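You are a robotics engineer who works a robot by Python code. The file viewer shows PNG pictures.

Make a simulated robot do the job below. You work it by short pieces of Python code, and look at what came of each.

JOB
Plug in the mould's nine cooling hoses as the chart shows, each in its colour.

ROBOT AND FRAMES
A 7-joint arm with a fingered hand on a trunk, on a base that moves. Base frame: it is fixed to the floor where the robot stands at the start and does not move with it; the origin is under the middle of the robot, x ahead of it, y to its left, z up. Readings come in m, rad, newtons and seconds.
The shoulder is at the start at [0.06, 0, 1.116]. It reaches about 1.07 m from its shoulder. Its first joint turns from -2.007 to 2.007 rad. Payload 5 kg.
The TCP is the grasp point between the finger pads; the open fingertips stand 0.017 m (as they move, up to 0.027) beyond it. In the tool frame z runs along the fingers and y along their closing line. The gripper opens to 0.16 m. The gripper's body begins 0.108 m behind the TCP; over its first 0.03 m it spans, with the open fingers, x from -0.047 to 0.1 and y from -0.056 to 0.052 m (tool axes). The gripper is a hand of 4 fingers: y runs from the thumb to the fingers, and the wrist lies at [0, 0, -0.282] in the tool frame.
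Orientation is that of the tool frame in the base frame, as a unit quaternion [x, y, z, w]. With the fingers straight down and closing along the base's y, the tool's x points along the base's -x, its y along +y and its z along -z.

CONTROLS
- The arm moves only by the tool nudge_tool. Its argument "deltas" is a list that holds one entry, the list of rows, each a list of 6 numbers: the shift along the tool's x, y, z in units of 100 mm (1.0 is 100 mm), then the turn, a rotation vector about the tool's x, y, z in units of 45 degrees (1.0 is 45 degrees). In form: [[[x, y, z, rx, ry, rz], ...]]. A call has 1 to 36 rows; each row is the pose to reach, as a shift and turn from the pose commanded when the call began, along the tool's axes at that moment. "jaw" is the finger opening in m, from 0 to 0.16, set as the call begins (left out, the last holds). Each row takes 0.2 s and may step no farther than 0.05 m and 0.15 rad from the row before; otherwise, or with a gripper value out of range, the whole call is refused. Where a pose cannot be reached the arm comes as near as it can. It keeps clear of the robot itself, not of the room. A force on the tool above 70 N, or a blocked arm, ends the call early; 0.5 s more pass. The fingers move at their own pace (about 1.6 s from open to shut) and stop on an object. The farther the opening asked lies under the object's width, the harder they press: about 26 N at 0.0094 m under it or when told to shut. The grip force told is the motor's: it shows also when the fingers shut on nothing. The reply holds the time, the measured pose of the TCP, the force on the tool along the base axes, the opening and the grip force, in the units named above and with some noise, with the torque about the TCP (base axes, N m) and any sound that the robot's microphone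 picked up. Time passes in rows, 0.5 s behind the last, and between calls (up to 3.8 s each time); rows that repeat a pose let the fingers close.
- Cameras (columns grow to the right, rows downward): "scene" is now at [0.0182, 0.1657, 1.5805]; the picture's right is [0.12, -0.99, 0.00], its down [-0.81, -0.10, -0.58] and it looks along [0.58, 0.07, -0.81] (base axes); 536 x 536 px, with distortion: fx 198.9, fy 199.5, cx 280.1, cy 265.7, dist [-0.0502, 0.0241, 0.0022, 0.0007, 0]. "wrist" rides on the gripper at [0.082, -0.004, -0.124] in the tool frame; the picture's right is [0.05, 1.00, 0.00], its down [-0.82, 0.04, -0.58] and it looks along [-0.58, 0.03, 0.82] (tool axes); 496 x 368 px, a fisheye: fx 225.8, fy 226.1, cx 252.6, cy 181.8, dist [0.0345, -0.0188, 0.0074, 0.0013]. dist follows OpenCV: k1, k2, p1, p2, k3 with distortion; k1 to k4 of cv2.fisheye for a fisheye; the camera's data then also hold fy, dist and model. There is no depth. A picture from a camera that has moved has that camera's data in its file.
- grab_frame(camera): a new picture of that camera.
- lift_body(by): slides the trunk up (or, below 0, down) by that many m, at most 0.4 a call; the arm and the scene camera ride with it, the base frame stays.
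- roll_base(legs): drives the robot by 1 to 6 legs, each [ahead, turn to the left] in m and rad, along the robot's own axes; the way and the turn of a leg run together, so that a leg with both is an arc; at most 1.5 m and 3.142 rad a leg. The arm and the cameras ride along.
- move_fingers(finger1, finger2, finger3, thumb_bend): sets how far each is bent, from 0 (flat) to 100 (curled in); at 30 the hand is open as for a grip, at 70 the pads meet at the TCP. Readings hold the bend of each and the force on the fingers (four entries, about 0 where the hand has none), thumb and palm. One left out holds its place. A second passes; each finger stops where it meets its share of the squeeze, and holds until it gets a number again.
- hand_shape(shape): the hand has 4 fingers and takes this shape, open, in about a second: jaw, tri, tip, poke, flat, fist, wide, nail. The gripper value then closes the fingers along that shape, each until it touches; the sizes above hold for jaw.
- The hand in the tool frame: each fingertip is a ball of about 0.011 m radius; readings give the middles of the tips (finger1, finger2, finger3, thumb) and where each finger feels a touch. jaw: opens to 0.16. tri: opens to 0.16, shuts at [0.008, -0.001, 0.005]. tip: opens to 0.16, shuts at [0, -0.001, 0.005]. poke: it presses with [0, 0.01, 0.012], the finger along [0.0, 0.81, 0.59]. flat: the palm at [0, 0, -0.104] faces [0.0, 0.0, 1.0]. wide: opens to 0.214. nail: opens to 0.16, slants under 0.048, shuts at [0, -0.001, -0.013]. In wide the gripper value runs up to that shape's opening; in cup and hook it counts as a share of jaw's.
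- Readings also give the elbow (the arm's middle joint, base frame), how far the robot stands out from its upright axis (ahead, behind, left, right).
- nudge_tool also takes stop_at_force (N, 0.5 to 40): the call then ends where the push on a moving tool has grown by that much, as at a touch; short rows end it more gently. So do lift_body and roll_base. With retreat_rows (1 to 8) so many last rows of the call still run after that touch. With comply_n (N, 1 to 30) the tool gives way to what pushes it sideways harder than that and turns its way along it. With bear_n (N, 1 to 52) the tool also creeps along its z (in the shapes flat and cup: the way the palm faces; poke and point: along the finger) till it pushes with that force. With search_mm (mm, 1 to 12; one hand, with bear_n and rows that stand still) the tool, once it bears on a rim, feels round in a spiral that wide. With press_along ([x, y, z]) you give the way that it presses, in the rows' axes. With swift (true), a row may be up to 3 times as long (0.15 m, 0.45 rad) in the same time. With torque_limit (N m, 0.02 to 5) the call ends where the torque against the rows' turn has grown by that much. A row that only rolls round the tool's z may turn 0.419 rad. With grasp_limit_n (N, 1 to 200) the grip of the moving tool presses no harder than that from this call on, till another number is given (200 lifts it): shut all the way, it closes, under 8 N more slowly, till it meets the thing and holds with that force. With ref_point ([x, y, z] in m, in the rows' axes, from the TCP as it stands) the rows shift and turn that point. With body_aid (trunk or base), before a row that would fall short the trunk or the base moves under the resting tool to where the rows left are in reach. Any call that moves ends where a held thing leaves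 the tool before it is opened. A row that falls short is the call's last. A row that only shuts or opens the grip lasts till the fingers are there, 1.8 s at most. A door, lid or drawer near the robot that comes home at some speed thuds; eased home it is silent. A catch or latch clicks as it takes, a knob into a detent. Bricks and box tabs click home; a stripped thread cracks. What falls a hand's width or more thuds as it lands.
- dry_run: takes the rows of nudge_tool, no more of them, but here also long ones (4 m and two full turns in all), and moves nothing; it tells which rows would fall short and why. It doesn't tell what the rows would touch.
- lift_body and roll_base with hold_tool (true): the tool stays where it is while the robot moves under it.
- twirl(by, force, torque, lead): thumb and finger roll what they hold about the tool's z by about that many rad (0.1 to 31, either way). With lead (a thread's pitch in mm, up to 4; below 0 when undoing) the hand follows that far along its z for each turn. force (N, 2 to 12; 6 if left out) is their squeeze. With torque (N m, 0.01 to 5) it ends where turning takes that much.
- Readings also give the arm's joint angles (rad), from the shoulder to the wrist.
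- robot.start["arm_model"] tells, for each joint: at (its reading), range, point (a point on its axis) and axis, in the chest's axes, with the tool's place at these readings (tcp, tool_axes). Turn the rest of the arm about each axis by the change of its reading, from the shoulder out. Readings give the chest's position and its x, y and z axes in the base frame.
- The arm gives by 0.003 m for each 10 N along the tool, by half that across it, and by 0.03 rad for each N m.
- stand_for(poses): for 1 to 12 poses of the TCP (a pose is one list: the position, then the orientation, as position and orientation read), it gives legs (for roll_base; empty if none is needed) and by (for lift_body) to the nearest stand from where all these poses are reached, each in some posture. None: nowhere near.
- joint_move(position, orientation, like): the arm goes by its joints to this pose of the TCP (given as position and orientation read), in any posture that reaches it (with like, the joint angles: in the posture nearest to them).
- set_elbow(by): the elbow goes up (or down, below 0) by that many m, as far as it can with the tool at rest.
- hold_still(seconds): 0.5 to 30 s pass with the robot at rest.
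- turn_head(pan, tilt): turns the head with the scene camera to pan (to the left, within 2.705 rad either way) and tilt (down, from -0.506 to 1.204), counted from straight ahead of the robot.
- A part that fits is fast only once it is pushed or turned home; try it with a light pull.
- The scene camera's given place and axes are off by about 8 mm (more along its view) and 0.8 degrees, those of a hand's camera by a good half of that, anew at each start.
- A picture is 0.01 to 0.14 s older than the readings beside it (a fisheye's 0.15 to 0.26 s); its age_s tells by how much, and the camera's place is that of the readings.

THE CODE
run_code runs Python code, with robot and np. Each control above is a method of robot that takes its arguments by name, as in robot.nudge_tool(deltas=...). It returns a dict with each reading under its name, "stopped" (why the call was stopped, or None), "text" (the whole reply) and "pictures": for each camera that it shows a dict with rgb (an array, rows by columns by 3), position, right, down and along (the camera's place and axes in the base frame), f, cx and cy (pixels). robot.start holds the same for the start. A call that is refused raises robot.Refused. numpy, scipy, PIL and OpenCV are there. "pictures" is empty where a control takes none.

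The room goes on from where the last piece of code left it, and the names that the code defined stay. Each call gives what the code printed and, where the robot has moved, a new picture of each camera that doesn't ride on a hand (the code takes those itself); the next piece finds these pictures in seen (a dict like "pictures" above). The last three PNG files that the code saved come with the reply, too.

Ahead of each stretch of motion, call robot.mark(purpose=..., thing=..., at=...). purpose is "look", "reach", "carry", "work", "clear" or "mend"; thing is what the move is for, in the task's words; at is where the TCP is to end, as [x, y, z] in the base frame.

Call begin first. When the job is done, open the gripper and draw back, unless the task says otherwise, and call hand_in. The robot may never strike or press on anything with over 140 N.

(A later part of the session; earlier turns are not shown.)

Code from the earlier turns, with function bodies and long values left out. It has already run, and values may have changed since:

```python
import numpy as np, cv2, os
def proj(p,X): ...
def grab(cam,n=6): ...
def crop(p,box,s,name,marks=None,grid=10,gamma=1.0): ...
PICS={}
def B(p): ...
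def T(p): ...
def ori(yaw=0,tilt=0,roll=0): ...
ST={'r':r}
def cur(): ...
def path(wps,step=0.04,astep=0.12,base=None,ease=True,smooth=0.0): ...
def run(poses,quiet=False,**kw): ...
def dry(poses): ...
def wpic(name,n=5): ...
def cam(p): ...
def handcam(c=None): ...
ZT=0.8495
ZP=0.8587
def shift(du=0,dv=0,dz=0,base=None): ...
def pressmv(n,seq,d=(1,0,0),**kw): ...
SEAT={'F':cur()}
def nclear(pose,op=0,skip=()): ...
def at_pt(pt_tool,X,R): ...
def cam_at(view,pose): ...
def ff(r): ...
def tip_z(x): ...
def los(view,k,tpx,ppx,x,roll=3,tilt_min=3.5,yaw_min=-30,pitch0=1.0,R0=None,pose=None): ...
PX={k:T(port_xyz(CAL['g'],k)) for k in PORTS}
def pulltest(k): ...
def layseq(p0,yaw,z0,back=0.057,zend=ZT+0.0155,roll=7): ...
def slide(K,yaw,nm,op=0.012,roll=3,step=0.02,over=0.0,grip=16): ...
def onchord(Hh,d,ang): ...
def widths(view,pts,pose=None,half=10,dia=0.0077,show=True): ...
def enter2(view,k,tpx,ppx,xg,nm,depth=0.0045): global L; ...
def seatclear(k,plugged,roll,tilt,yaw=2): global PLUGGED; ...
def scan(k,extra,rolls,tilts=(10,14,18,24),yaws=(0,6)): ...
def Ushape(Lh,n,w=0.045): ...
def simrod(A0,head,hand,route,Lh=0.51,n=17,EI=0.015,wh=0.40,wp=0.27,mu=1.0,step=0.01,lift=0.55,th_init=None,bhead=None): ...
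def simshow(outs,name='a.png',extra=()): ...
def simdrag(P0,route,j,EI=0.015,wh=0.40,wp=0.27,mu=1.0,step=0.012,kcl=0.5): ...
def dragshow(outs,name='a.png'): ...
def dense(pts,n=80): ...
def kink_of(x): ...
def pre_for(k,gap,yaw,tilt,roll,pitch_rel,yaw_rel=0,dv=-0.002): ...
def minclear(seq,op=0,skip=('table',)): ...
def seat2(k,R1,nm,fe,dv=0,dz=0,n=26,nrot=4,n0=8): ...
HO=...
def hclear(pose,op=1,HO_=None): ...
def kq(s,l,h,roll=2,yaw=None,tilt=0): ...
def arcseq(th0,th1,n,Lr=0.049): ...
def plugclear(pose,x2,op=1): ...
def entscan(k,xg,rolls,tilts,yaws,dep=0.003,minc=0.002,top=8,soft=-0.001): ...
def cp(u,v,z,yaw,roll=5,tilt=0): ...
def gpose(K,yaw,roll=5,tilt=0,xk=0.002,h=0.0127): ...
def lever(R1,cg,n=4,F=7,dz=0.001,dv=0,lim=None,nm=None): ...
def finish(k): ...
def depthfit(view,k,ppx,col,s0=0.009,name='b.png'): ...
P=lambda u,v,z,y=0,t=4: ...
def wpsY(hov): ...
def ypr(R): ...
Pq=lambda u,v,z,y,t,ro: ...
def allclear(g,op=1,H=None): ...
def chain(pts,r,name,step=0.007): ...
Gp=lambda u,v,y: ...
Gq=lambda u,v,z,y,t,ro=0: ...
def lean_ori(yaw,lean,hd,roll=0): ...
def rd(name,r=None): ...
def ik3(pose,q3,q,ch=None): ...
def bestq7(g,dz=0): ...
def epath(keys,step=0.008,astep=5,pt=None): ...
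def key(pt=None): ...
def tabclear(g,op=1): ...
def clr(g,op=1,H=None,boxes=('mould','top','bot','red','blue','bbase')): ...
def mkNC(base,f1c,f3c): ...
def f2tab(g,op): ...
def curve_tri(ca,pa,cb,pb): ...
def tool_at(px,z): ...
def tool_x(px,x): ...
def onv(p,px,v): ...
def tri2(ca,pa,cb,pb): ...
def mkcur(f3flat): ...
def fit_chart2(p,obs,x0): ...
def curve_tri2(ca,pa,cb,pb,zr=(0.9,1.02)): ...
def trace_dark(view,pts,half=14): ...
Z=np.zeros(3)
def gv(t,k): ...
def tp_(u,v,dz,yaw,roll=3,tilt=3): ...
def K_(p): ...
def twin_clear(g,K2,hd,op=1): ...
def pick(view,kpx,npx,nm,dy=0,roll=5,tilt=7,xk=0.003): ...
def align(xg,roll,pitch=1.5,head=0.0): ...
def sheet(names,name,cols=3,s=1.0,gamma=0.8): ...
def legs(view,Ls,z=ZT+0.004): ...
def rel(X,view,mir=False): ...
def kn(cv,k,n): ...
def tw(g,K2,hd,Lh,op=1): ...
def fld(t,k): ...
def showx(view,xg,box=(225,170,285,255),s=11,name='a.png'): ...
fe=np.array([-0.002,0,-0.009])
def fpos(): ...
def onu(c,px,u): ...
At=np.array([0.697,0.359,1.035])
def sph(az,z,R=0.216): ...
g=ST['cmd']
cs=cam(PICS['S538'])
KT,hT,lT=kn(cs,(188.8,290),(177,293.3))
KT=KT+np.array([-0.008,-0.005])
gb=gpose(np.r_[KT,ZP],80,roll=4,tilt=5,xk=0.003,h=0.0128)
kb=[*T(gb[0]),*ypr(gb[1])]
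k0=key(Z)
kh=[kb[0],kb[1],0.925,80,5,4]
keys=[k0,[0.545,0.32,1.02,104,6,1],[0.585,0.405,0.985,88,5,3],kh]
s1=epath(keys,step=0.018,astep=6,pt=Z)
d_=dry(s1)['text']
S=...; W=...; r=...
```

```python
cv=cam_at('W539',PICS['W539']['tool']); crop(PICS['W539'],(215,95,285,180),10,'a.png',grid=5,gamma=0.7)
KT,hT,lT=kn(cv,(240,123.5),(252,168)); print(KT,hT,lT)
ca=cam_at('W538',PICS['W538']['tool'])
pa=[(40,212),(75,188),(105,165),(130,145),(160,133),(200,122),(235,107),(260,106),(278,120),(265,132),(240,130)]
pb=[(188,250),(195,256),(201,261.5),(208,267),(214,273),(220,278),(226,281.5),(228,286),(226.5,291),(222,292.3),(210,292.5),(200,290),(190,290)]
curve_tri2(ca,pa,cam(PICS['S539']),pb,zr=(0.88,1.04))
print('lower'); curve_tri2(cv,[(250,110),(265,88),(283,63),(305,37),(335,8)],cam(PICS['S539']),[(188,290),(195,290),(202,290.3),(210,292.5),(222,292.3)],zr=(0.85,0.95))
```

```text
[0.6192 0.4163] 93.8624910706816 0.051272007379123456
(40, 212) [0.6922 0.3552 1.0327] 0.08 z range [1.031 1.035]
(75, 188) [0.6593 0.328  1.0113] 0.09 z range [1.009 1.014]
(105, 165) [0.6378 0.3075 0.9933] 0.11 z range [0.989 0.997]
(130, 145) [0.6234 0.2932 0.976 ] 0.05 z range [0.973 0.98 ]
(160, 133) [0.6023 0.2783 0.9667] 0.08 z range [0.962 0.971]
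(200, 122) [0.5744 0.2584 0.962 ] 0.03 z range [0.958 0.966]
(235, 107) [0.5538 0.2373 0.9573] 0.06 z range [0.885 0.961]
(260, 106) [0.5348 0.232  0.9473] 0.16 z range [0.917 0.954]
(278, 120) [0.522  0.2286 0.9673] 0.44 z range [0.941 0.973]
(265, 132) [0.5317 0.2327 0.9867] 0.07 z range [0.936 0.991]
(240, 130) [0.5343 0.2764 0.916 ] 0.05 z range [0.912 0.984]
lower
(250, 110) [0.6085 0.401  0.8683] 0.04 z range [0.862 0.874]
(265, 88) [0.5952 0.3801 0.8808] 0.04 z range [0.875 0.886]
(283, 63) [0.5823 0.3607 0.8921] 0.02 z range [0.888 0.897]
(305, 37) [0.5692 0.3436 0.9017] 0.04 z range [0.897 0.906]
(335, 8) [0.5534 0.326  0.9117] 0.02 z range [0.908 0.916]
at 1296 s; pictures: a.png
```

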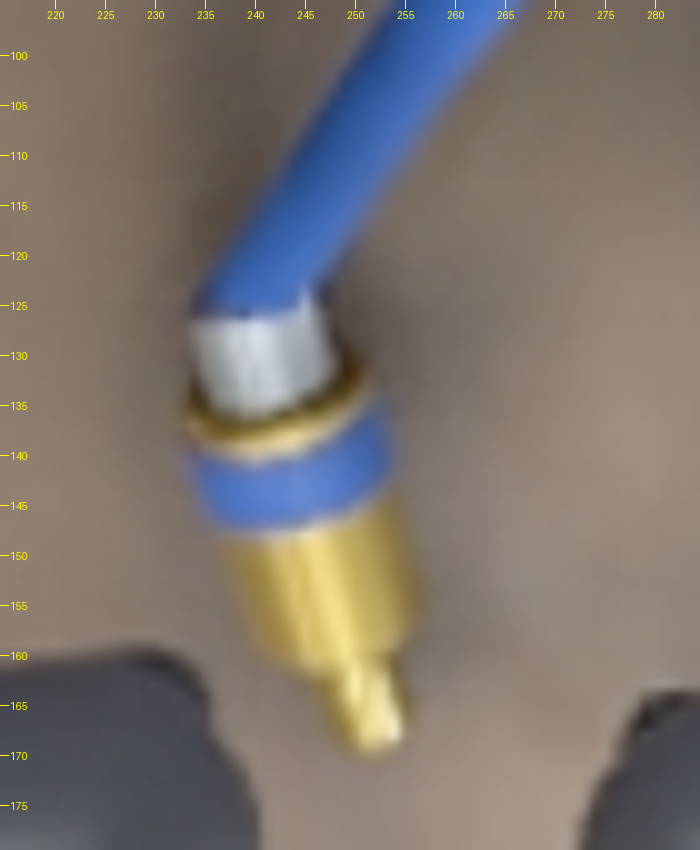

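```python
HO['A']=[[0.697,0.359,1.035],[0.659,0.328,1.011],[0.638,0.3075,0.993],[0.623,0.293,0.976],[0.602,0.278,0.967],[0.554,0.237,0.957],[0.525,0.23,0.945]]
HO['Al']=[[0.619,0.416,0.859],[0.6085,0.401,0.868],[0.595,0.38,0.881],[0.569,0.344,0.90],[0.553,0.326,0.912],[0.534,0.276,0.92]]
for dy in (0,-8,-14):
    g=gpose(np.r_[KT,ZP],hT+dy,roll=4,tilt=6,xk=0.003,h=0.0128); print(dy,clr(g,1,{k:HO[k] for k in ('A','Al','B')}))
gb=pick('W539',(240,123.5),(252,168),'W540',dy=-8,roll=4,tilt=6,xk=0.003)
crop(PICS['W540'],(0,0,496,368),2,'b.png',grid=20,gamma=0.8)
```

```text
0 ([('plugA', (0.0313, 'wrist0')), ('plugB', (0.0343, 'cam0'))], {'A': (-0.0006, 'cam0'), 'Al': (0.0041, 'f20'), 'B': (0.0138, 'cam0')}, 0.0095)
-8 ([('plugA', (0.0325, 'wrist0')), ('plugC', (0.0328, 'th2'))], {'A': (-0.0024, 'cam0'), 'Al': (0.0054, 'f20'), 'B': (0.0212, 'cam0')}, 0.0095)
-14 ([('plugC', (0.0271, 'th2')), ('bbase', (0.0337, 'th2'))], {'A': (-0.0018, 'cam0'), 'Al': (0.0062, 'f20'), 'B': (0.0205, 'th2')}, 0.0095)
[0.6192 0.4163] 93.8624910706816 0.051272007379123456
t 1299.3 uvz [0.6167 0.4207 0.8498] F(uvz) [-0.8 -0.9  2.9] Tq [-0.01 -0.06 -0.05] gap 0.019 grip 0.1 stop None
   q [-0.648, 1.316, 0.81, 1.042, -1.115, 1.232, -2.44] elbow [0.418 0.097 1.286] chest z 1.2128
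   >> touch: [-, -, -, [0.0031, -0.0215, -0.0017]]
   >> joints allow a turn about the tool's z of: [6.283, -0.524]
   >> stops so far: 1, the hardest at 97 N
   [-0.798  -0.8563  2.9   ] ['finger forces: [0.1, 0.1, 0.0, 0.0, 2.3, 0.0]'] ['touch: [-, -, -, [0.0031, -0.0215, -0.0017]]'] []
at 1299 s; pictures: scene, a.png, b.png
```

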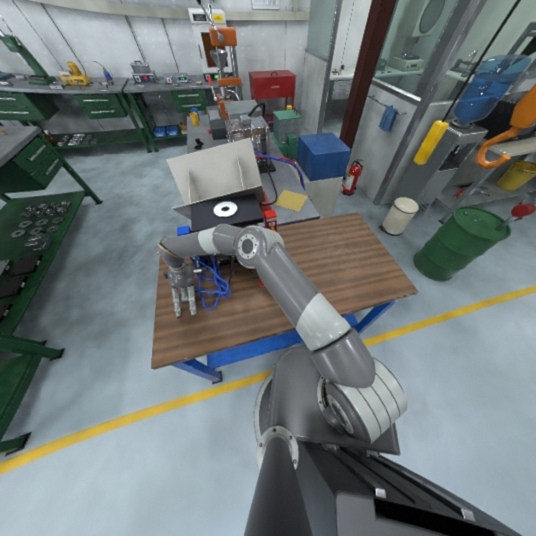

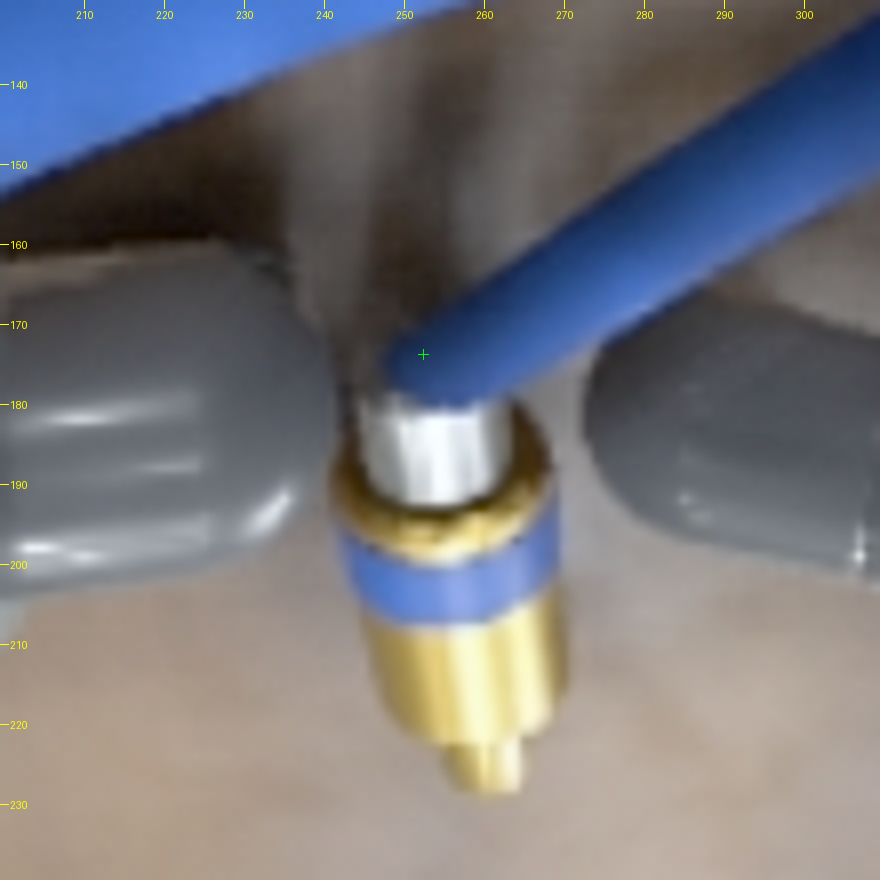

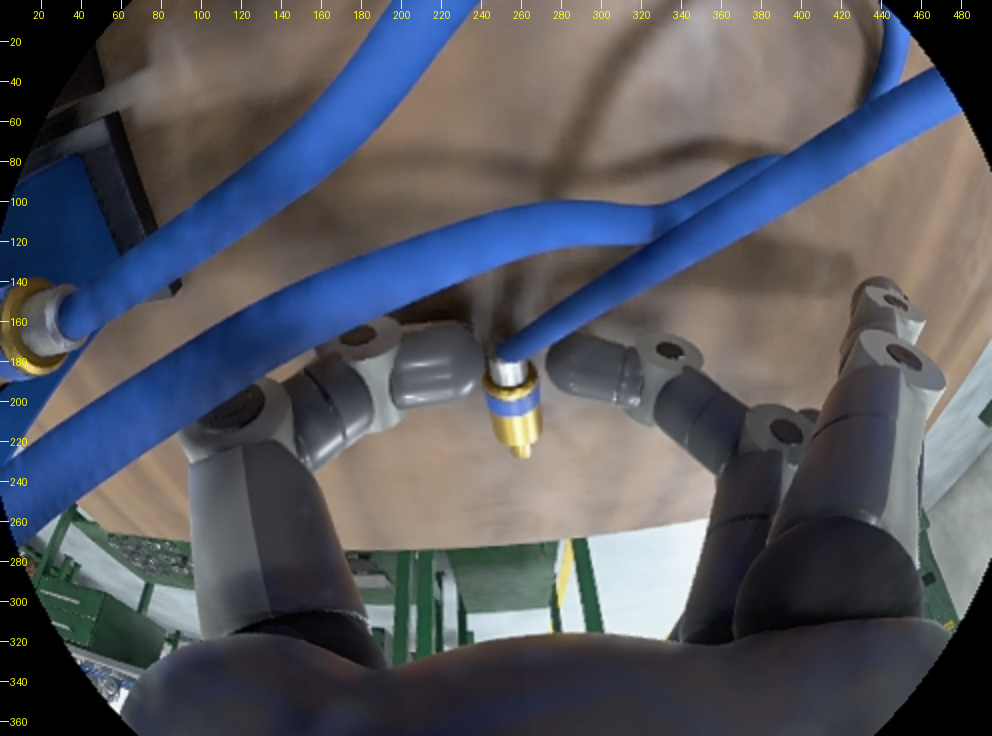

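```python
p0=T(cur()[0]); y0=ypr(ST['cmd'][1])[0]
g=(B([p0[0]+0.0003,p0[1]+0.0018,ZT-0.0008]),ori(y0+2,6,4))
r=run([g,g,g,g,g],jaw=0,grasp_limit_n=18); ff(r)
Wv=wpic('W541',2); crop(Wv,(200,130,310,240),8,'a.png',grid=10,gamma=0.7,marks=proj(handcam(),np.array([[0.0025,-0.0014,-0.008]])))
print(r['fingertips'])
```

```text
t 1300.8 uvz [0.616  0.4224 0.8506] F(uvz) [ 0.1 -0.1  1.2] Tq [-0.06  0.1  -0.02] gap 0.0051 grip 18.0 stop None
   q [-0.653, 1.319, 0.812, 1.031, -1.117, 1.243, -2.478] elbow [0.419 0.099 1.281] chest z 1.2127
   >> touch: [[0.0305, 0.1121, 0.0041], [0.0003, 0.0046, -0.01], -, [0.0007, -0.0072, -0.0105]]
   >> joints allow a turn about the tool's z of: [6.283, -0.524]
   >> stops so far: 1, the hardest at 97 N
   [-0.3934 -0.1589  1.4   ] ['finger forces: [1.0, 9.8, 0.0, 0.1, 12.0, 0.0]'] ['touch: [[0.0305, 0.1121, 0.0041], [0.0003, 0.0046, -0.01], -, [0.0007, -0.0072, -0.0105]]'] []
[[0.0298, 0.1127, -0.0043], [-0.0005, 0.0123, -0.0117], [-0.03, 0.1094, -0.002], [-0.0008, -0.0168, -0.0139]]
at 1301 s; pictures: scene, a.png
```

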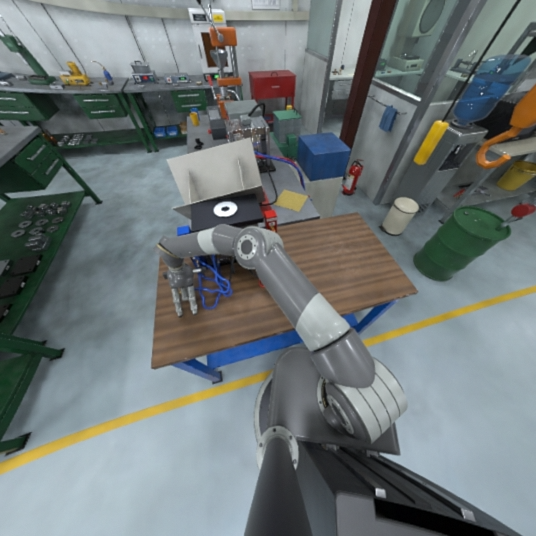

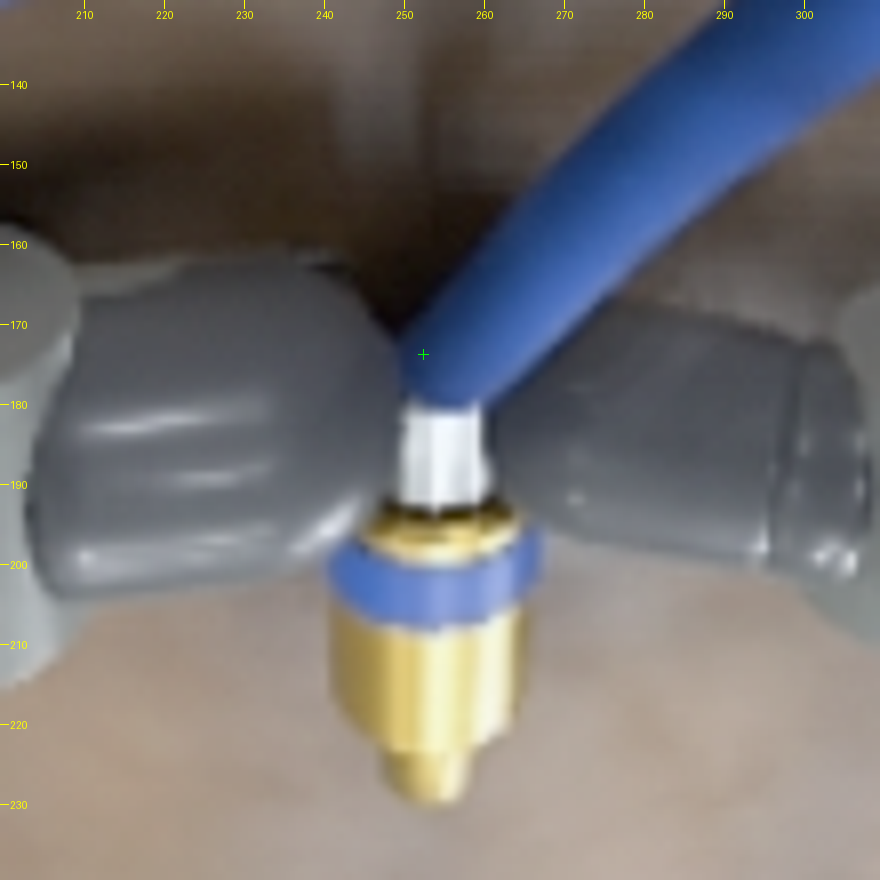

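```python
for roll in (-3,0,2,5):
    for yaw,tilt in ((3,8),(3,11)):
        g=pre_for('2',-0.013,yaw,tilt,roll,tilt-1,0); print(roll,yaw,tilt,T(g[0]).round(3),nclear(g,0))
ST['cmd']=cur(); k0=key(Z)
gp=pre_for('2',0.02,1,8,1,7,0); kp=[*T(gp[0]),*ypr(gp[1])]; print(np.round(kp,3))
keys=[k0,[0.613,0.424,0.875,87,6,4],[0.60,0.425,0.95,82,6,4],[0.58,0.405,1.03,66,7,3],[0.575,0.33,1.075,38,8,2],[0.60,0.235,1.068,10,8,1],[0.645,0.205,1.04,2,8,1],kp]
s1=epath(keys,step=0.014,astep=6,pt=Z); print(len(s1),dry(s1)['text'][:60])
for g in s1[1::3]+s1[-1:]: print(T(g[0]).round(3),clr(g,0,{k:HO[k] for k in ('A','1','6')}))
```

```text
-3 3 8 [0.696 0.201 1.026] {'top': (-0.0016, 'f32'), 'plug3': (0.0044, 'th1'), 'hose3': (0.0053, 'th1'), 'mould': (0.0059, 'f31')}
-3 3 11 [0.696 0.201 1.026] {'top': (0.0008, 'f32'), 'plug3': (0.0044, 'th1'), 'hose3': (0.0052, 'th1'), 'mould': (0.0067, 'f31')}
0 3 8 [0.696 0.201 1.026] {'top': (-0.0023, 'f32'), 'plug3': (0.003, 'th1'), 'hose3': (0.0037, 'th1'), 'mould': (0.0057, 'f31')}
0 3 11 [0.696 0.201 1.026] {'top': (0.0004, 'f32'), 'plug3': (0.0031, 'th1'), 'hose3': (0.0035, 'th1'), 'mould': (0.0066, 'f31')}
2 3 8 [0.696 0.202 1.026] {'top': (-0.0024, 'f32'), 'plug3': (0.0018, 'th1'), 'hose3': (0.0024, 'th1'), 'mould': (0.0056, 'f31')}
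2 3 11 [0.696 0.202 1.026] {'top': (0.0003, 'f32'), 'plug3': (0.0019, 'th1'), 'hose3': (0.0022, 'th1'), 'mould': (0.0064, 'f31')}
5 3 8 [0.696 0.202 1.026] {'top': (-0.0026, 'f32'), 'plug3': (0.0, 'th1'), 'hose3': (0.0006, 'th1'), 'mould': (0.0054, 'f31')}
5 3 11 [0.696 0.202 1.026] {'top': (-0.0003, 'f31'), 'plug3': (0.0002, 'th1'), 'hose3': (0.0004, 'th1'), 'mould': (0.0062, 'f31')}
[0.663 0.203 1.026 1.    8.    1.   ]
34 every row is in reach
fingertips at the last pose, as now be
[0.614 0.424 0.868] ([('plugA', (0.0389, 'wrist0')), ('plugC', (0.0397, 'th2'))], {'A': (-0.0079, 'cam0'), '1': (0.0163, 'cam0'), '6': (0.0933, 'cam0')}, 0.0131)
[0.607 0.424 0.91 ] ([('plugB', (0.0424, 'th2')), ('plugA', (0.0498, 'th2'))], {'A': (0.0106, 'cam0'), '1': (0.0304, 'cam0'), '6': (0.108, 'cam0')}, 0.0544)
[0.6   0.424 0.951] ([('plugB', (0.0466, 'th2')), ('plugA', (0.0469, 'th2'))], {'A': (0.0457, 'th2'), '1': (0.0605, 'cam0'), '6': (0.1324, 'cam0')}, 0.0956)
[0.59  0.415 0.991] ([('plugA', (0.0399, 'th2')), ('plugB', (0.067, 'th2'))], {'A': (0.0365, 'th2'), '1': (0.0971, 'cam0'), '6': (0.1577, 'cam0')}, 0.1342)
[0.58  0.403 1.029] ([('plugA', (0.0579, 'th2')), ('blue', (0.0834, 'th2'))], {'A': (0.0539, 'th2'), '1': (0.0966, 'th1'), '6': (0.175, 'th1')}, 0.1714)
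[0.578 0.369 1.052] ([('plugA', (0.0827, 'th1')), ('top', (0.0851, 'th2'))], {'A': (0.0617, 'th1'), '1': (0.0796, 'th1'), '6': (0.1531, 'th1')}, 0.1929)
[0.576 0.333 1.073] ([('top', (0.0998, 'th2')), ('plug1', (0.1034, 'th1'))], {'A': (0.0848, 'th1'), '1': (0.0825, 'th1'), '6': (0.1417, 'th1')}, 0.2126)
[0.585 0.293 1.072] ([('plug1', (0.0964, 'th1')), ('top', (0.1029, 'th2'))], {'A': (0.0932, 'th0'), '1': (0.0819, 'th1'), '6': (0.122, 'th1')}, 0.2115)
[0.595 0.252 1.069] ([('plugA', (0.0969, 'f30')), ('plug1', (0.1005, 'th0'))], {'A': (0.0822, 'f30'), '1': (0.0807, 'f20'), '6': (0.1119, 'th1')}, 0.2078)
[0.618 0.223 1.057] ([('plugA', (0.0617, 'f30')), ('top', (0.0792, 'f31'))], {'A': (0.0433, 'f30'), '1': (0.065, 'f21'), '6': (0.096, 'th0')}, 0.1951)
[0.649 0.205 1.037] ([('plug1', (0.0358, 'f31')), ('plugA', (0.0386, 'f30'))], {'A': (0.0219, 'f30'), '1': (0.032, 'f30'), '6': (0.0694, 'f20')}, 0.1748)
[0.663 0.203 1.026] ([('plug1', (0.0223, 'f31')), ('plug3', (0.0272, 'th1'))], {'A': (0.0151, 'f10'), '1': (0.0226, 'f31'), '6': (0.0555, 'f20')}, 0.164)
at 1301 s; pictures: scene
```

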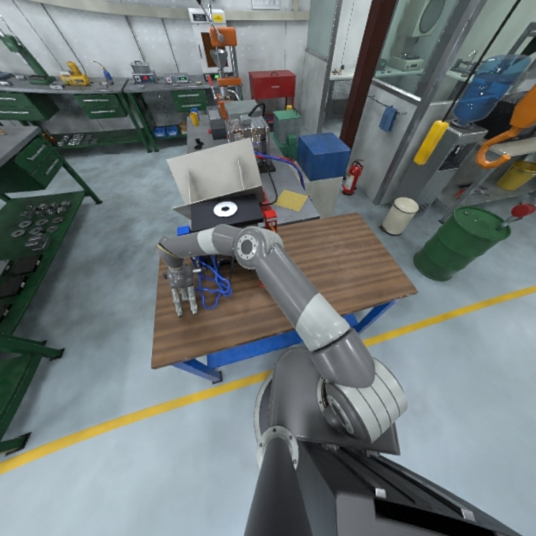

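```python
keys1=[k0,[0.612,0.426,0.875,86,6,4],[0.60,0.427,0.93,83,6,4]]
s1=epath(keys1,step=0.012,astep=6,pt=Z)
robot.mark(purpose='carry',thing='blue hose plug to port 2',at=[float(x) for x in gp[0]])
r=run(s1,jaw=0,grasp_limit_n=15); ff(r)
Wv=wpic('W542',2); crop(Wv,(200,130,310,240),8,'a.png',grid=10,gamma=0.7); crop(Wv,(0,0,496,368),2,'b.png',grid=20,gamma=0.8)
```

```text
t 1303.0 uvz [0.6012 0.4272 0.9295] F(uvz) [0.5 0.4 0.1] Tq [-0.02  0.03  0.01] gap 0.0041 grip 14.9 stop None
   q [-0.625, 1.164, 0.834, 1.143, -1.073, 1.285, -2.384] elbow [0.407 0.086 1.343] chest z 1.2127
   >> touch: [-, [0.0007, 0.0052, -0.0104], -, [0.0, -0.0056, -0.011]]
   >> joints allow a turn about the tool's z of: [6.283, -0.524]
   >> stops so far: 1, the hardest at 97 N
   [0.5106 0.4351 0.1   ] ['finger forces: [0.1, 10.2, 0.0, 0.0, 10.9, 0.1]'] ['touch: [-, [0.0007, 0.0052, -0.0104], -, [0.0, -0.0056, -0.011]]'] []
at 1303 s; pictures: scene, a.png, b.png
```

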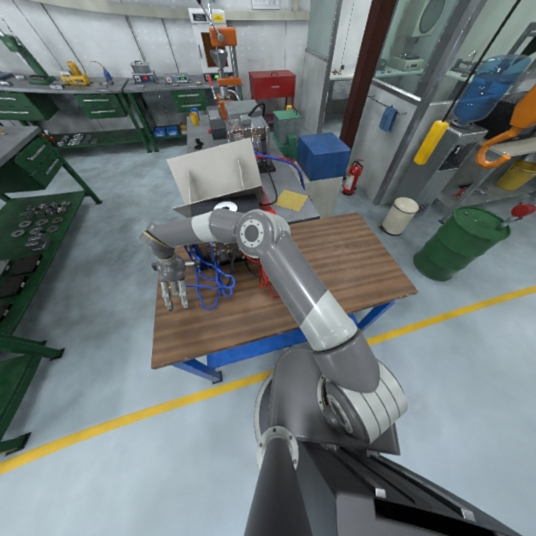

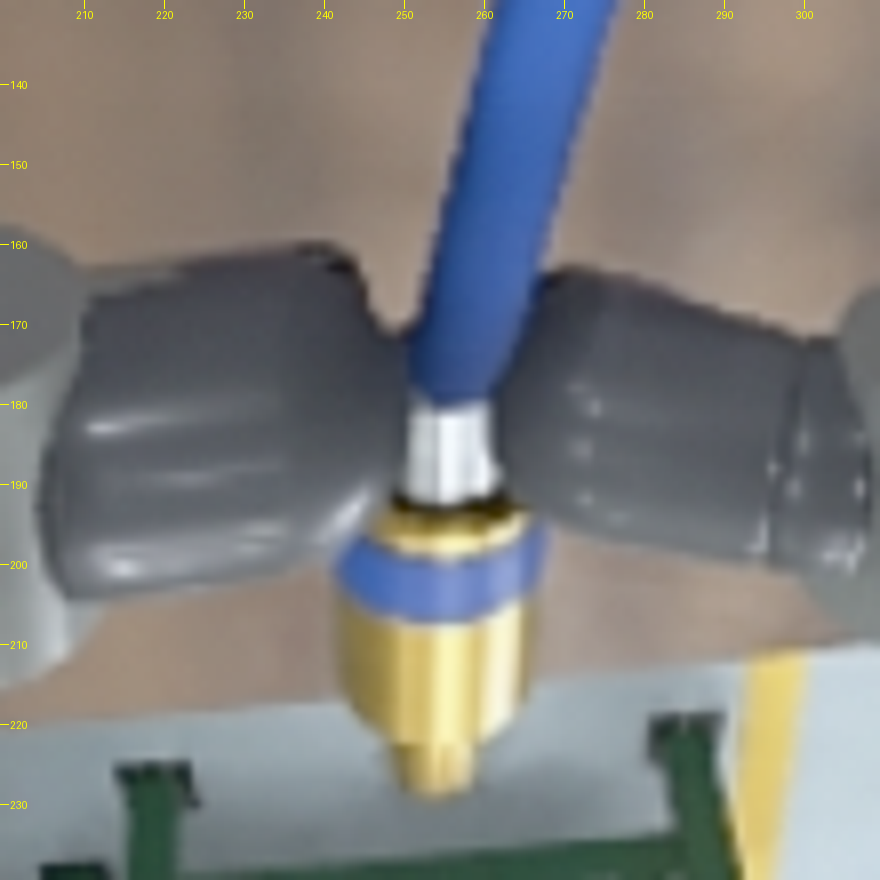

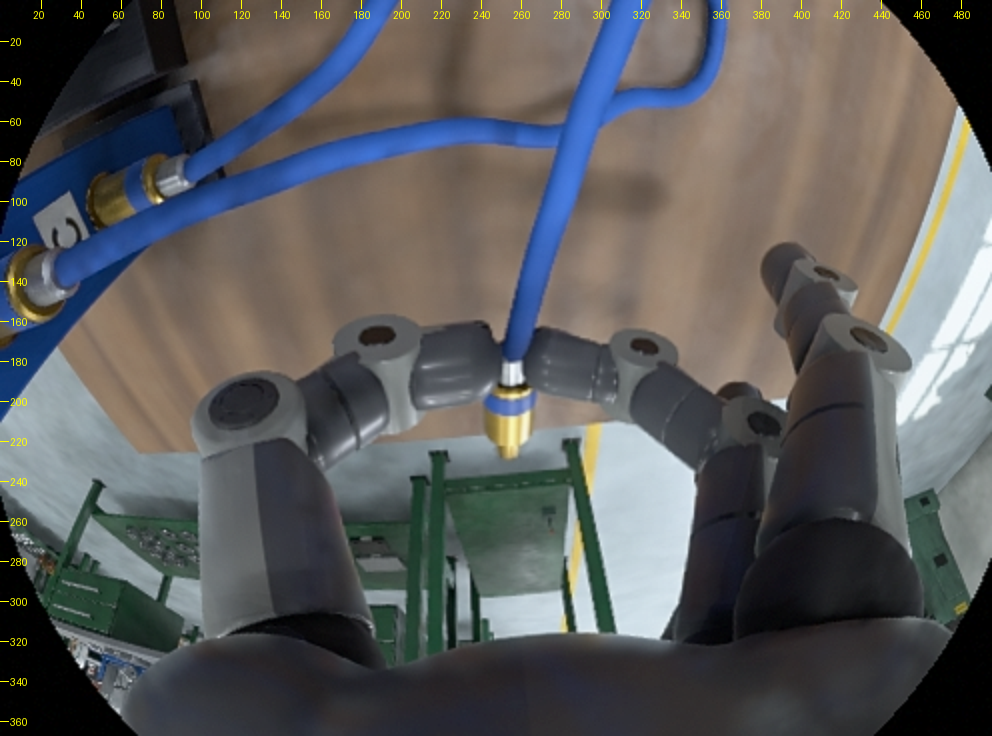

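```python
k0=key(Z)
gp=pre_for('2',0.02,1,9,1,7,2); kp=[*T(gp[0]),*ypr(gp[1])]
keys=[k0,[0.593,0.42,1.0,72,6,3],[0.597,0.385,1.06,52,7,3],[0.61,0.32,1.085,28,8,2],[0.63,0.235,1.075,6,9,1],[0.652,0.205,1.042,1,9,1],kp]
s1=epath(keys,step=0.013,astep=6,pt=Z); d_=dry(s1)['text']; print(len(s1),d_[:60]); print(min((clr(g,0)[0][0][1][0],i) for i,g in enumerate(s1)),[min(clr(g,0,{k:HO[k]})[1][k][0] for g in s1) for k in ('A','1','6')])
if d_.startswith('every'):
    r=run(s1); ff(r)
    W=wpic('W543',3); crop(W,(0,0,496,368),2,'b.png',grid=20,gamma=0.8); crop(W,(215,165,295,265),9,'a.png',grid=5,gamma=0.6)
```

```text
30 every row is in reach
fingertips at the last pose, as now be
(0.0207, 29) [0.0141, 0.0207, 0.0545]
t 1309.3 uvz [0.6635 0.2009 1.024 ] F(uvz) [-0.4 -0.3  0.7] Tq [ 0.06  0.04 -0.05] gap 0.0041 grip 14.7 stop None
   q [-0.304, 0.747, 0.679, 1.552, -0.908, 1.052, -1.089] elbow [ 0.342 -0.028  1.476] chest z 1.2123
   >> touch: [-, [0.0002, 0.0039, -0.0098], -, [-0.0002, -0.0069, -0.011]]
   >> joints allow a turn about the tool's z of: [5.76, -1.92]
   >> stops so far: 1, the hardest at 97 N
   [-0.4324 -0.251   0.7   ] ['finger forces: [0.0, 6.9, 0.0, 0.0, 10.3, 0.1]'] ['touch: [-, [0.0002, 0.0039, -0.0098], -, [-0.0002, -0.0069, -0.011]]'] []
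at 1309 s; pictures: scene, b.png, a.png
```

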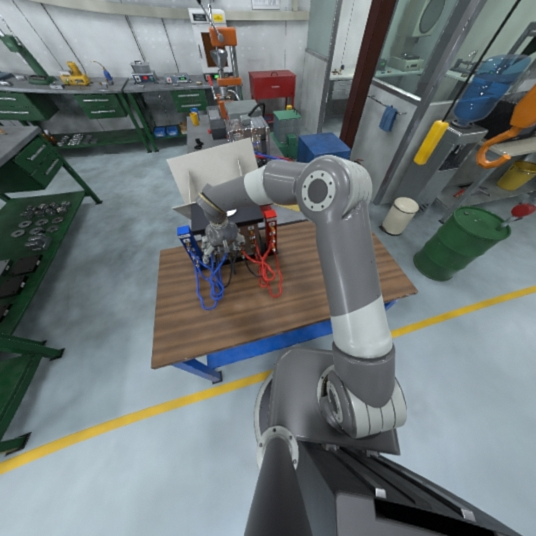

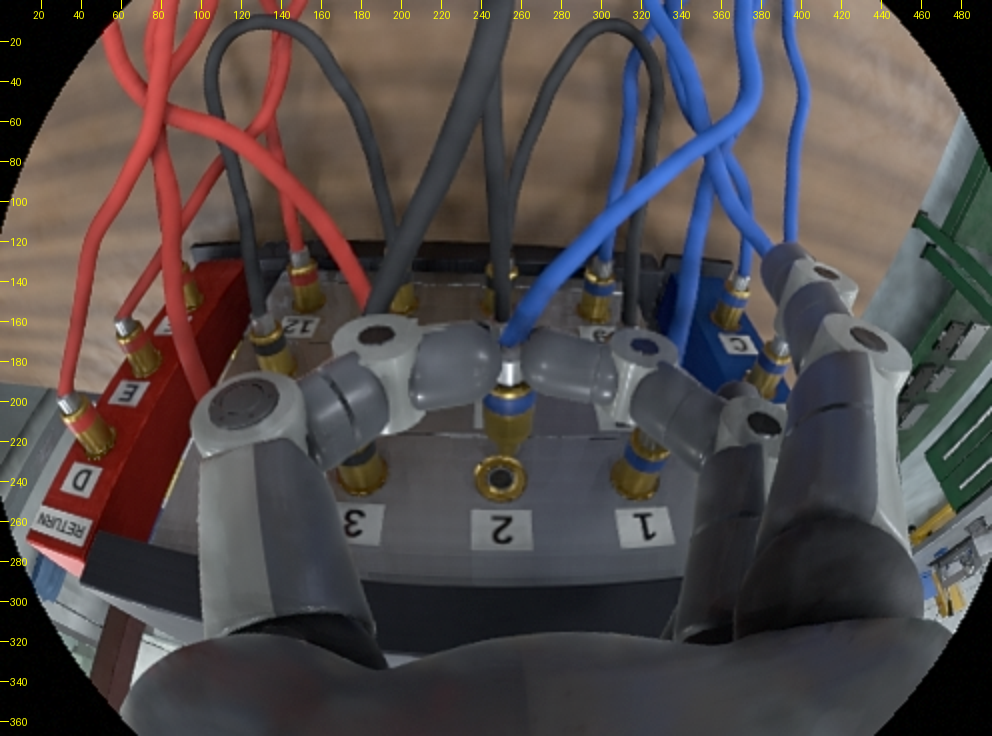

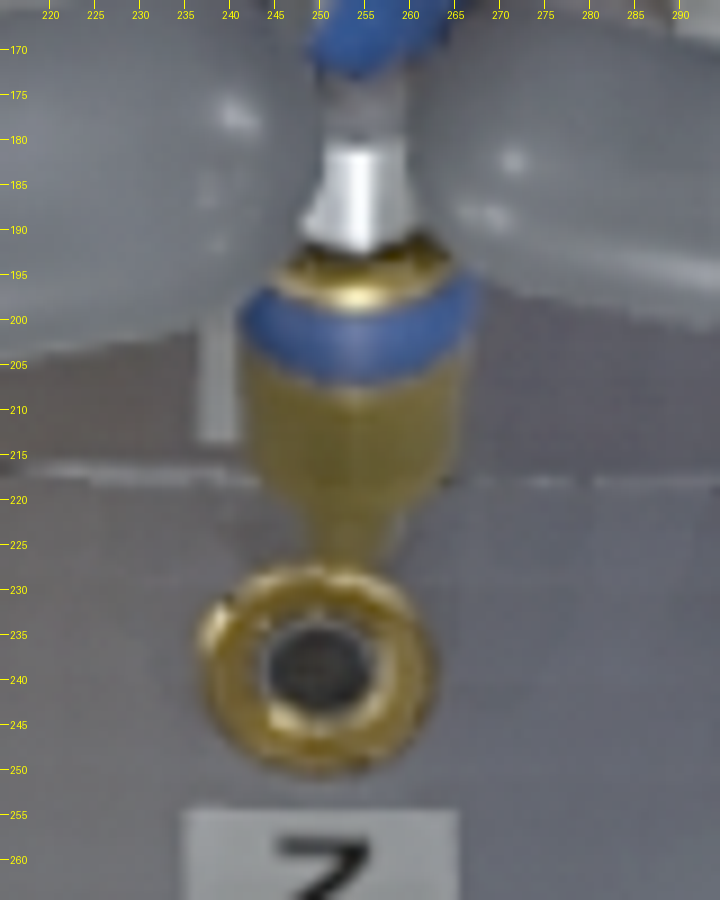

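```python
xg=[0,-0.009,0.0335,6.3,1.3]; roll=0.5
showx('W543',xg,name='b.png')
yt=align(xg,roll,pitch=2,head=2); print(yt)
L=los('W543','2',(253.0,224.7),(249.8,239.0),xg,R0=ori(yt[0],yt[1],roll)); print(PX['2'])
robot.mark(purpose='work',thing='blue hose plug into port 2',at=[float(x) for x in B([0.70,0.204,1.027])])
g=L['at'](-0.005); print(nclear(g,0))
r=run(path([g],step=0.006,astep=0.03),stop_at_force=6); ff(r)
W=wpic('W544',3); crop(W,(228,192,278,247),14,'a.png',grid=2,gamma=0.55)
```

```text
nose px [[252.9 224.8]] ferrule [ 0.0031 -0.0001 -0.0093]
[0.7166 8.2892]
port [0.7332 0.2019 1.0343] tip now [0.709  0.2031 1.036 ] ray [ 0.81  0.05 -0.58]
[0.7332 0.2044 1.0346]
{'hose3': (0.0032, 'th1'), 'top': (0.0087, 'f32'), 'plug3': (0.0105, 'th1'), 'hose1': (0.0135, 'f21')}
t 1310.7 uvz [0.6824 0.1994 1.0259] F(uvz) [ 0.6 -0.1  0.5] Tq [0.02 0.09 0.02] gap 0.0041 grip 15.2 stop None
   q [-0.33, 0.787, 0.66, 1.463, -0.922, 1.117, -1.143] elbow [ 0.353 -0.019  1.464] chest z 1.2123
   >> touch: [-, [0.0003, 0.0041, -0.0099], -, [-0.0001, -0.007, -0.0116]]
   >> joints allow a turn about the tool's z of: [5.76, -1.92]
   >> stops so far: 1, the hardest at 97 N
   [ 0.5914 -0.1424  0.5   ] ['finger forces: [0.1, 7.2, 0.1, 0.0, 9.8, 0.1]'] ['touch: [-, [0.0003, 0.0041, -0.0099], -, [-0.0001, -0.007, -0.0116]]'] []
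at 1311 s; pictures: scene, b.png, a.png
```

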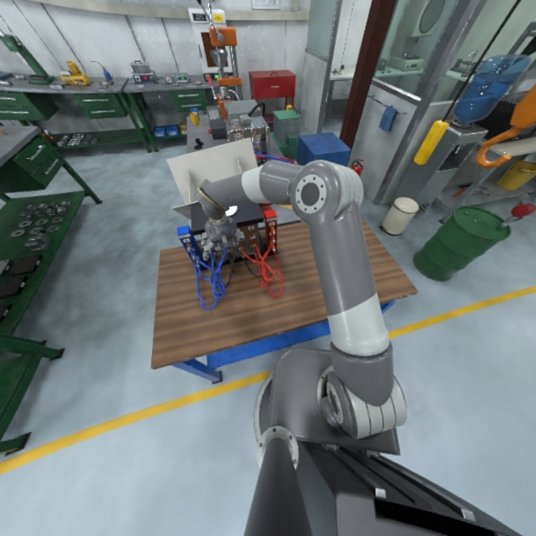

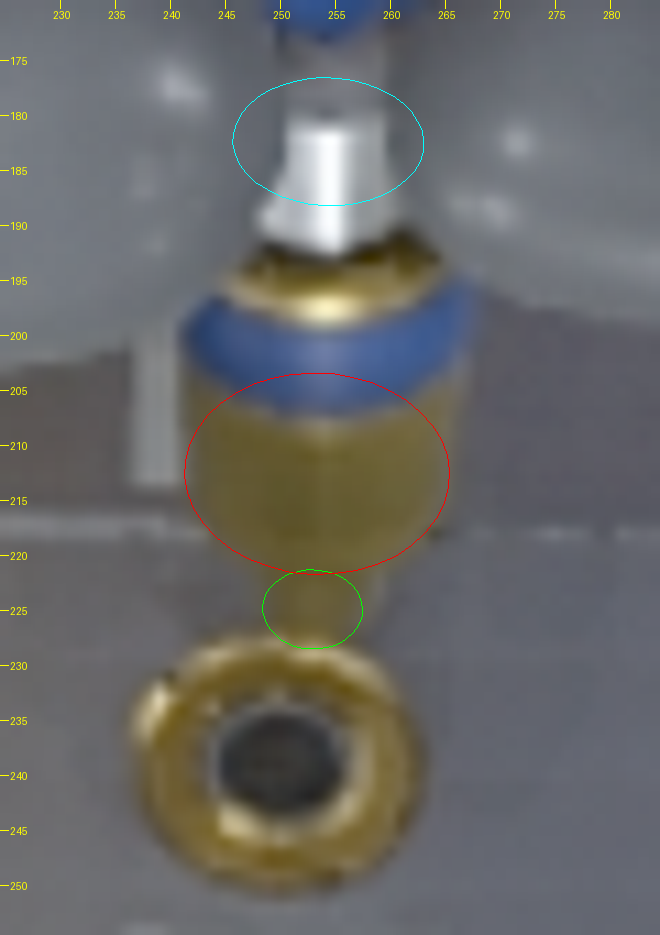

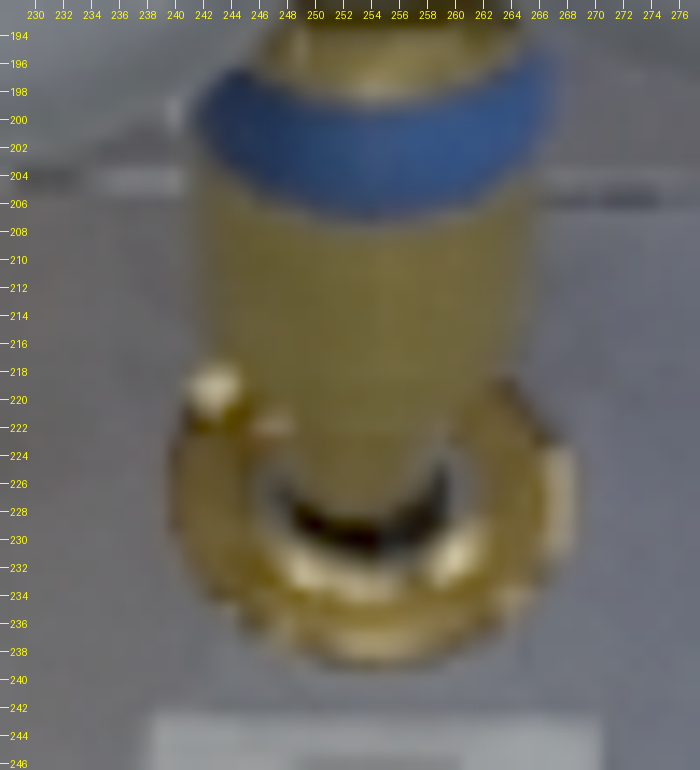

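```python
e=enter2('W544','2',(253.2,224.4),(254.0,226.9),xg,'W545',0.004)
```

```text
port [0.7332 0.2026 1.0364] tip now [0.7281 0.2017 1.0377] ray [ 0.81  0.05 -0.58]
{'top': (-0.0011, 'f32'), 'hose3': (0.0029, 'th1'), 'plug3': (0.0047, 'th1'), 'mould': (0.0057, 'f31')}
t 1312.0 uvz [0.6907 0.2012 1.024 ] F(uvz) [-4.2  0.1  0.2] Tq [ 0.03  0.02 -0.04] gap 0.0038 grip 14.6 stop None
   q [-0.34, 0.806, 0.653, 1.431, -0.927, 1.127, -1.154] elbow [ 0.355 -0.017  1.456] chest z 1.2123
   >> touch: [-, [0.0, 0.0036, -0.0096], -, [-0.0001, -0.0069, -0.0111]]
   >> joints allow a turn about the tool's z of: [5.76, -1.92]
   >> stops so far: 1, the hardest at 97 N
   [-4.2151  0.051   0.2   ] ['finger forces: [0.0, 8.6, 0.0, 0.0, 10.2, 0.1]'] ['touch: [-, [0.0, 0.0036, -0.0096], -, [-0.0001, -0.0069, -0.0111]]'] []
tip [ 0.0034  0.0007 -0.0021]
at 1312 s; pictures: scene, a.png
```

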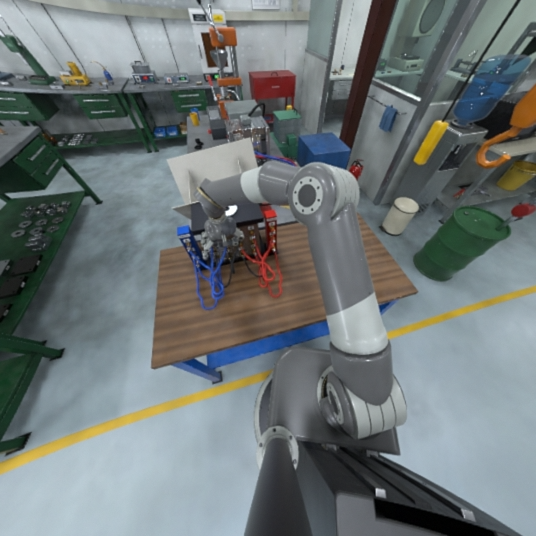

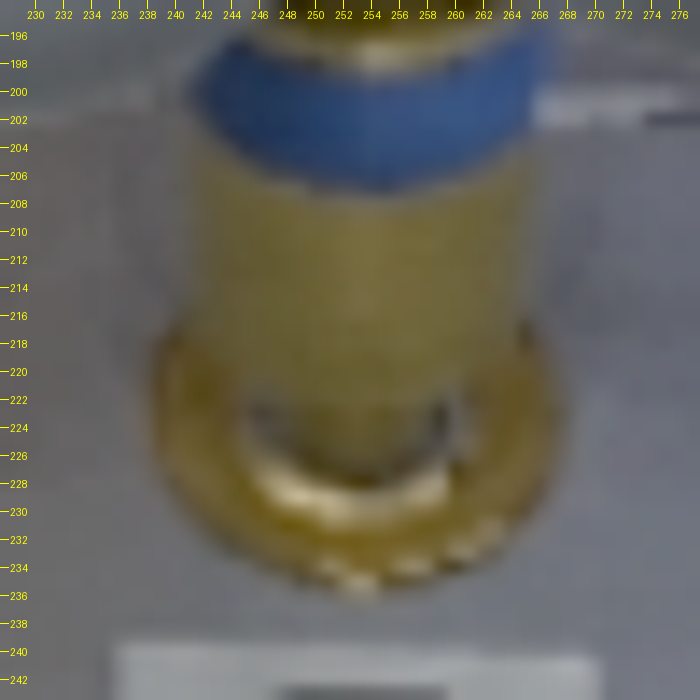

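```python
for k in ('1','3','4','A','6','7'):
    if k in SEAT: print(k,T(SEAT[k][0]).round(4),np.round(ypr(SEAT[k][1]),1),list(nclear(SEAT[k],0,skip=(k,)).items())[:2])
print(fpos(),L['Pp'],np.round(ypr(cur()[1]),1))
for yaw,tilt in ((2,10),(3,11),(4,12),(5,12),(3,14)):
    g=at_pt(fe,np.array([0.6995,0.2035,1.0365]),ori(yaw,tilt,0.5)); print(yaw,tilt,nclear(g,0))
```

```text
1 [0.6992 0.2627 1.0239] [ 3.2 10.4  1.8] [('hoseA', (-0.0146, 'f10')), ('plugA', (-0.0112, 'f30'))]
3 [0.6998 0.1426 1.0252] [ 5.5 11.6  0.5] [('plug1', (-0.0058, 'f30')), ('top', (0.0007, 'f32'))]
4 [0.6962 0.0843 1.0327] [ 4.9 10.2  3.1] [('top', (0.0014, 'f31')), ('mould', (0.0078, 'f30'))]
A [0.699  0.3587 1.0271] [-0.8 10.5  2. ] [('top', (0.0219, 'th2')), ('blue', (0.0269, 'th0'))]
6 [0.7017 0.2001 0.9666] [ 4.3 11.1 -0.2] [('hose3', (-0.0185, 'th2')), ('plug1', (-0.0164, 'f32'))]
7 [0.6977 0.1401 0.9709] [  2.9  10.  -28. ] [('hose6', (-0.0097, 'f21')), ('plug6', (-0.0031, 'f21'))]
[0.6914 0.2011 1.0332] [0.7332 0.2026 1.0364] [1.1 8.3 0.5]
2 10 {'top': (-0.0048, 'f32'), 'mould': (0.0022, 'f31'), 'plug3': (0.0048, 'th1'), 'hose3': (0.0061, 'th1')}
3 11 {'top': (-0.0026, 'f32'), 'mould': (0.0042, 'f31'), 'plug3': (0.0046, 'th1'), 'hose3': (0.0061, 'th1')}
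4 12 {'top': (-0.0004, 'f32'), 'plug3': (0.0044, 'th1'), 'mould': (0.0061, 'f31'), 'hose3': (0.0061, 'th1')}
5 12 {'top': (0.0009, 'f32'), 'plug3': (0.0043, 'th1'), 'hose3': (0.0062, 'th1'), 'mould': (0.0078, 'f31')}
3 14 {'top': (-0.0001, 'f31'), 'plug3': (0.0045, 'th1'), 'mould': (0.005, 'f31'), 'hose3': (0.0058, 'th1')}
at 1312 s; pictures: none, as the robot has not moved
```

```python
ST['cmd']=cur(); f0=fpos(); y0=np.array(ypr(cur()[1])); y1=np.array([4.3,11.8,0.5]); f1=np.array([f0[0],0.2028,1.0368])
seq=[at_pt(fe,f0+(f1-f0)*min(1,1.5*f),ori(*(y0+(y1-y0)*f))) for f in (0.2,0.45,0.7,0.9,1,1)]
r=pressmv(12,seq,grasp_limit_n=25); ff(r); print(fpos(),np.round(ypr(cur()[1]),1))
W=wpic('W546',3); crop(W,(223,170,283,245),11,'a.png',grid=5,gamma=0.55)
```

```text
(ended 0.0040 m, 0.015 rad off the last row)
t 1313.7 uvz [0.695  0.2023 1.0262] F(uvz) [-8.7 -2.9 -2.8] Tq [ 0.07  0.03 -0.13] gap 0.0029 grip 25.3 stop None
   q [-0.326, 0.789, 0.66, 1.471, -0.939, 1.054, -1.148] elbow [ 0.352 -0.022  1.464] chest z 1.2127
   >> touch: [-, [-0.0004, 0.0044, -0.0088], -, [-0.0036, -0.007, -0.0069]]
   >> joints allow a turn about the tool's z of: [5.585, -1.92]
   >> stops so far: 1, the hardest at 97 N
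   [-8.7349 -2.919  -2.8   ] ['finger forces: [0.0, 16.3, 0.0, 0.1, 24.8, 0.1]'] ['touch: [-, [-0.0004, 0.0044, -0.0088], -, [-0.0036, -0.007, -0.0069]]'] []
[0.6952 0.2022 1.0354] [ 3.8 11.1  0.7]
at 1314 s; pictures: scene, a.png
```

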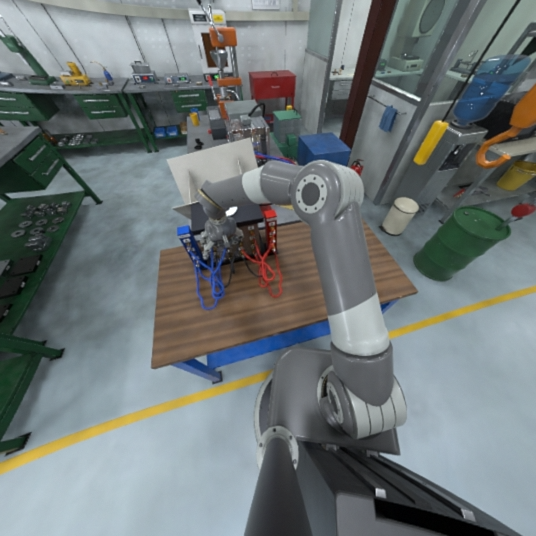

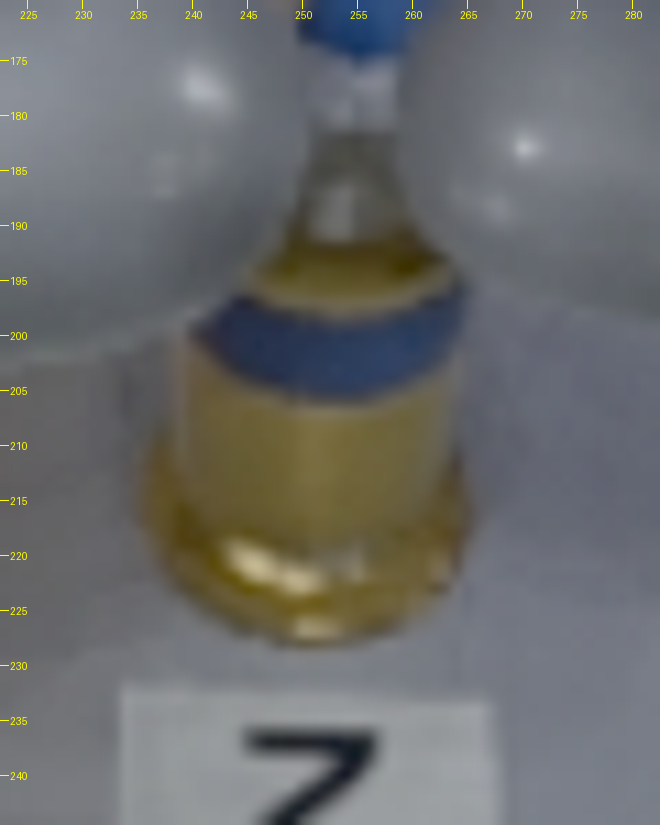

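```python
ST['cmd']=cur(); g=shift(0,0.0,0.0)
r=pressmv(26,[g]*6); ff(r); print(fpos(),np.round(ypr(cur()[1]),1))
W=wpic('W547',3); crop(W,(223,170,283,245),11,'a.png',grid=5,gamma=0.55)
```

```text
(ended 0.0055 m, 0.010 rad off the last row)
t 1315.1 uvz [0.7003 0.2036 1.0254] F(uvz) [-18.4  -3.3  -3. ] Tq [ 0.13 -0.29  0.12] gap 0.0027 grip 25.1 stop None
   q [-0.332, 0.803, 0.658, 1.445, -0.939, 1.061, -1.166] elbow [ 0.353 -0.022  1.46 ] chest z 1.2129
   >> touch: [-, [-0.0021, 0.0036, -0.0078], [-0.0396, 0.0763, -0.0509], [-0.0042, -0.0087, -0.0055]]
   >> joints allow a turn about the tool's z of: [5.585, -1.92]
   >> heard: snap
   >> stops so far: 1, the hardest at 97 N
   [-26.6922  -4.5307  -3.1   ] ['finger forces: [0.1, 25.6, 4.3, 0.1, 26.3, 0.1]'] ['touch: [-, [-0.0021, 0.0036, -0.0078], [-0.0396, 0.0763, -0.0509], [-0.0042, -0.0087, -0.0055]]'] ['heard: snap']
[0.7005 0.2034 1.0346] [ 4.3 11.4  0.8]
at 1315 s; pictures: scene, a.png
```

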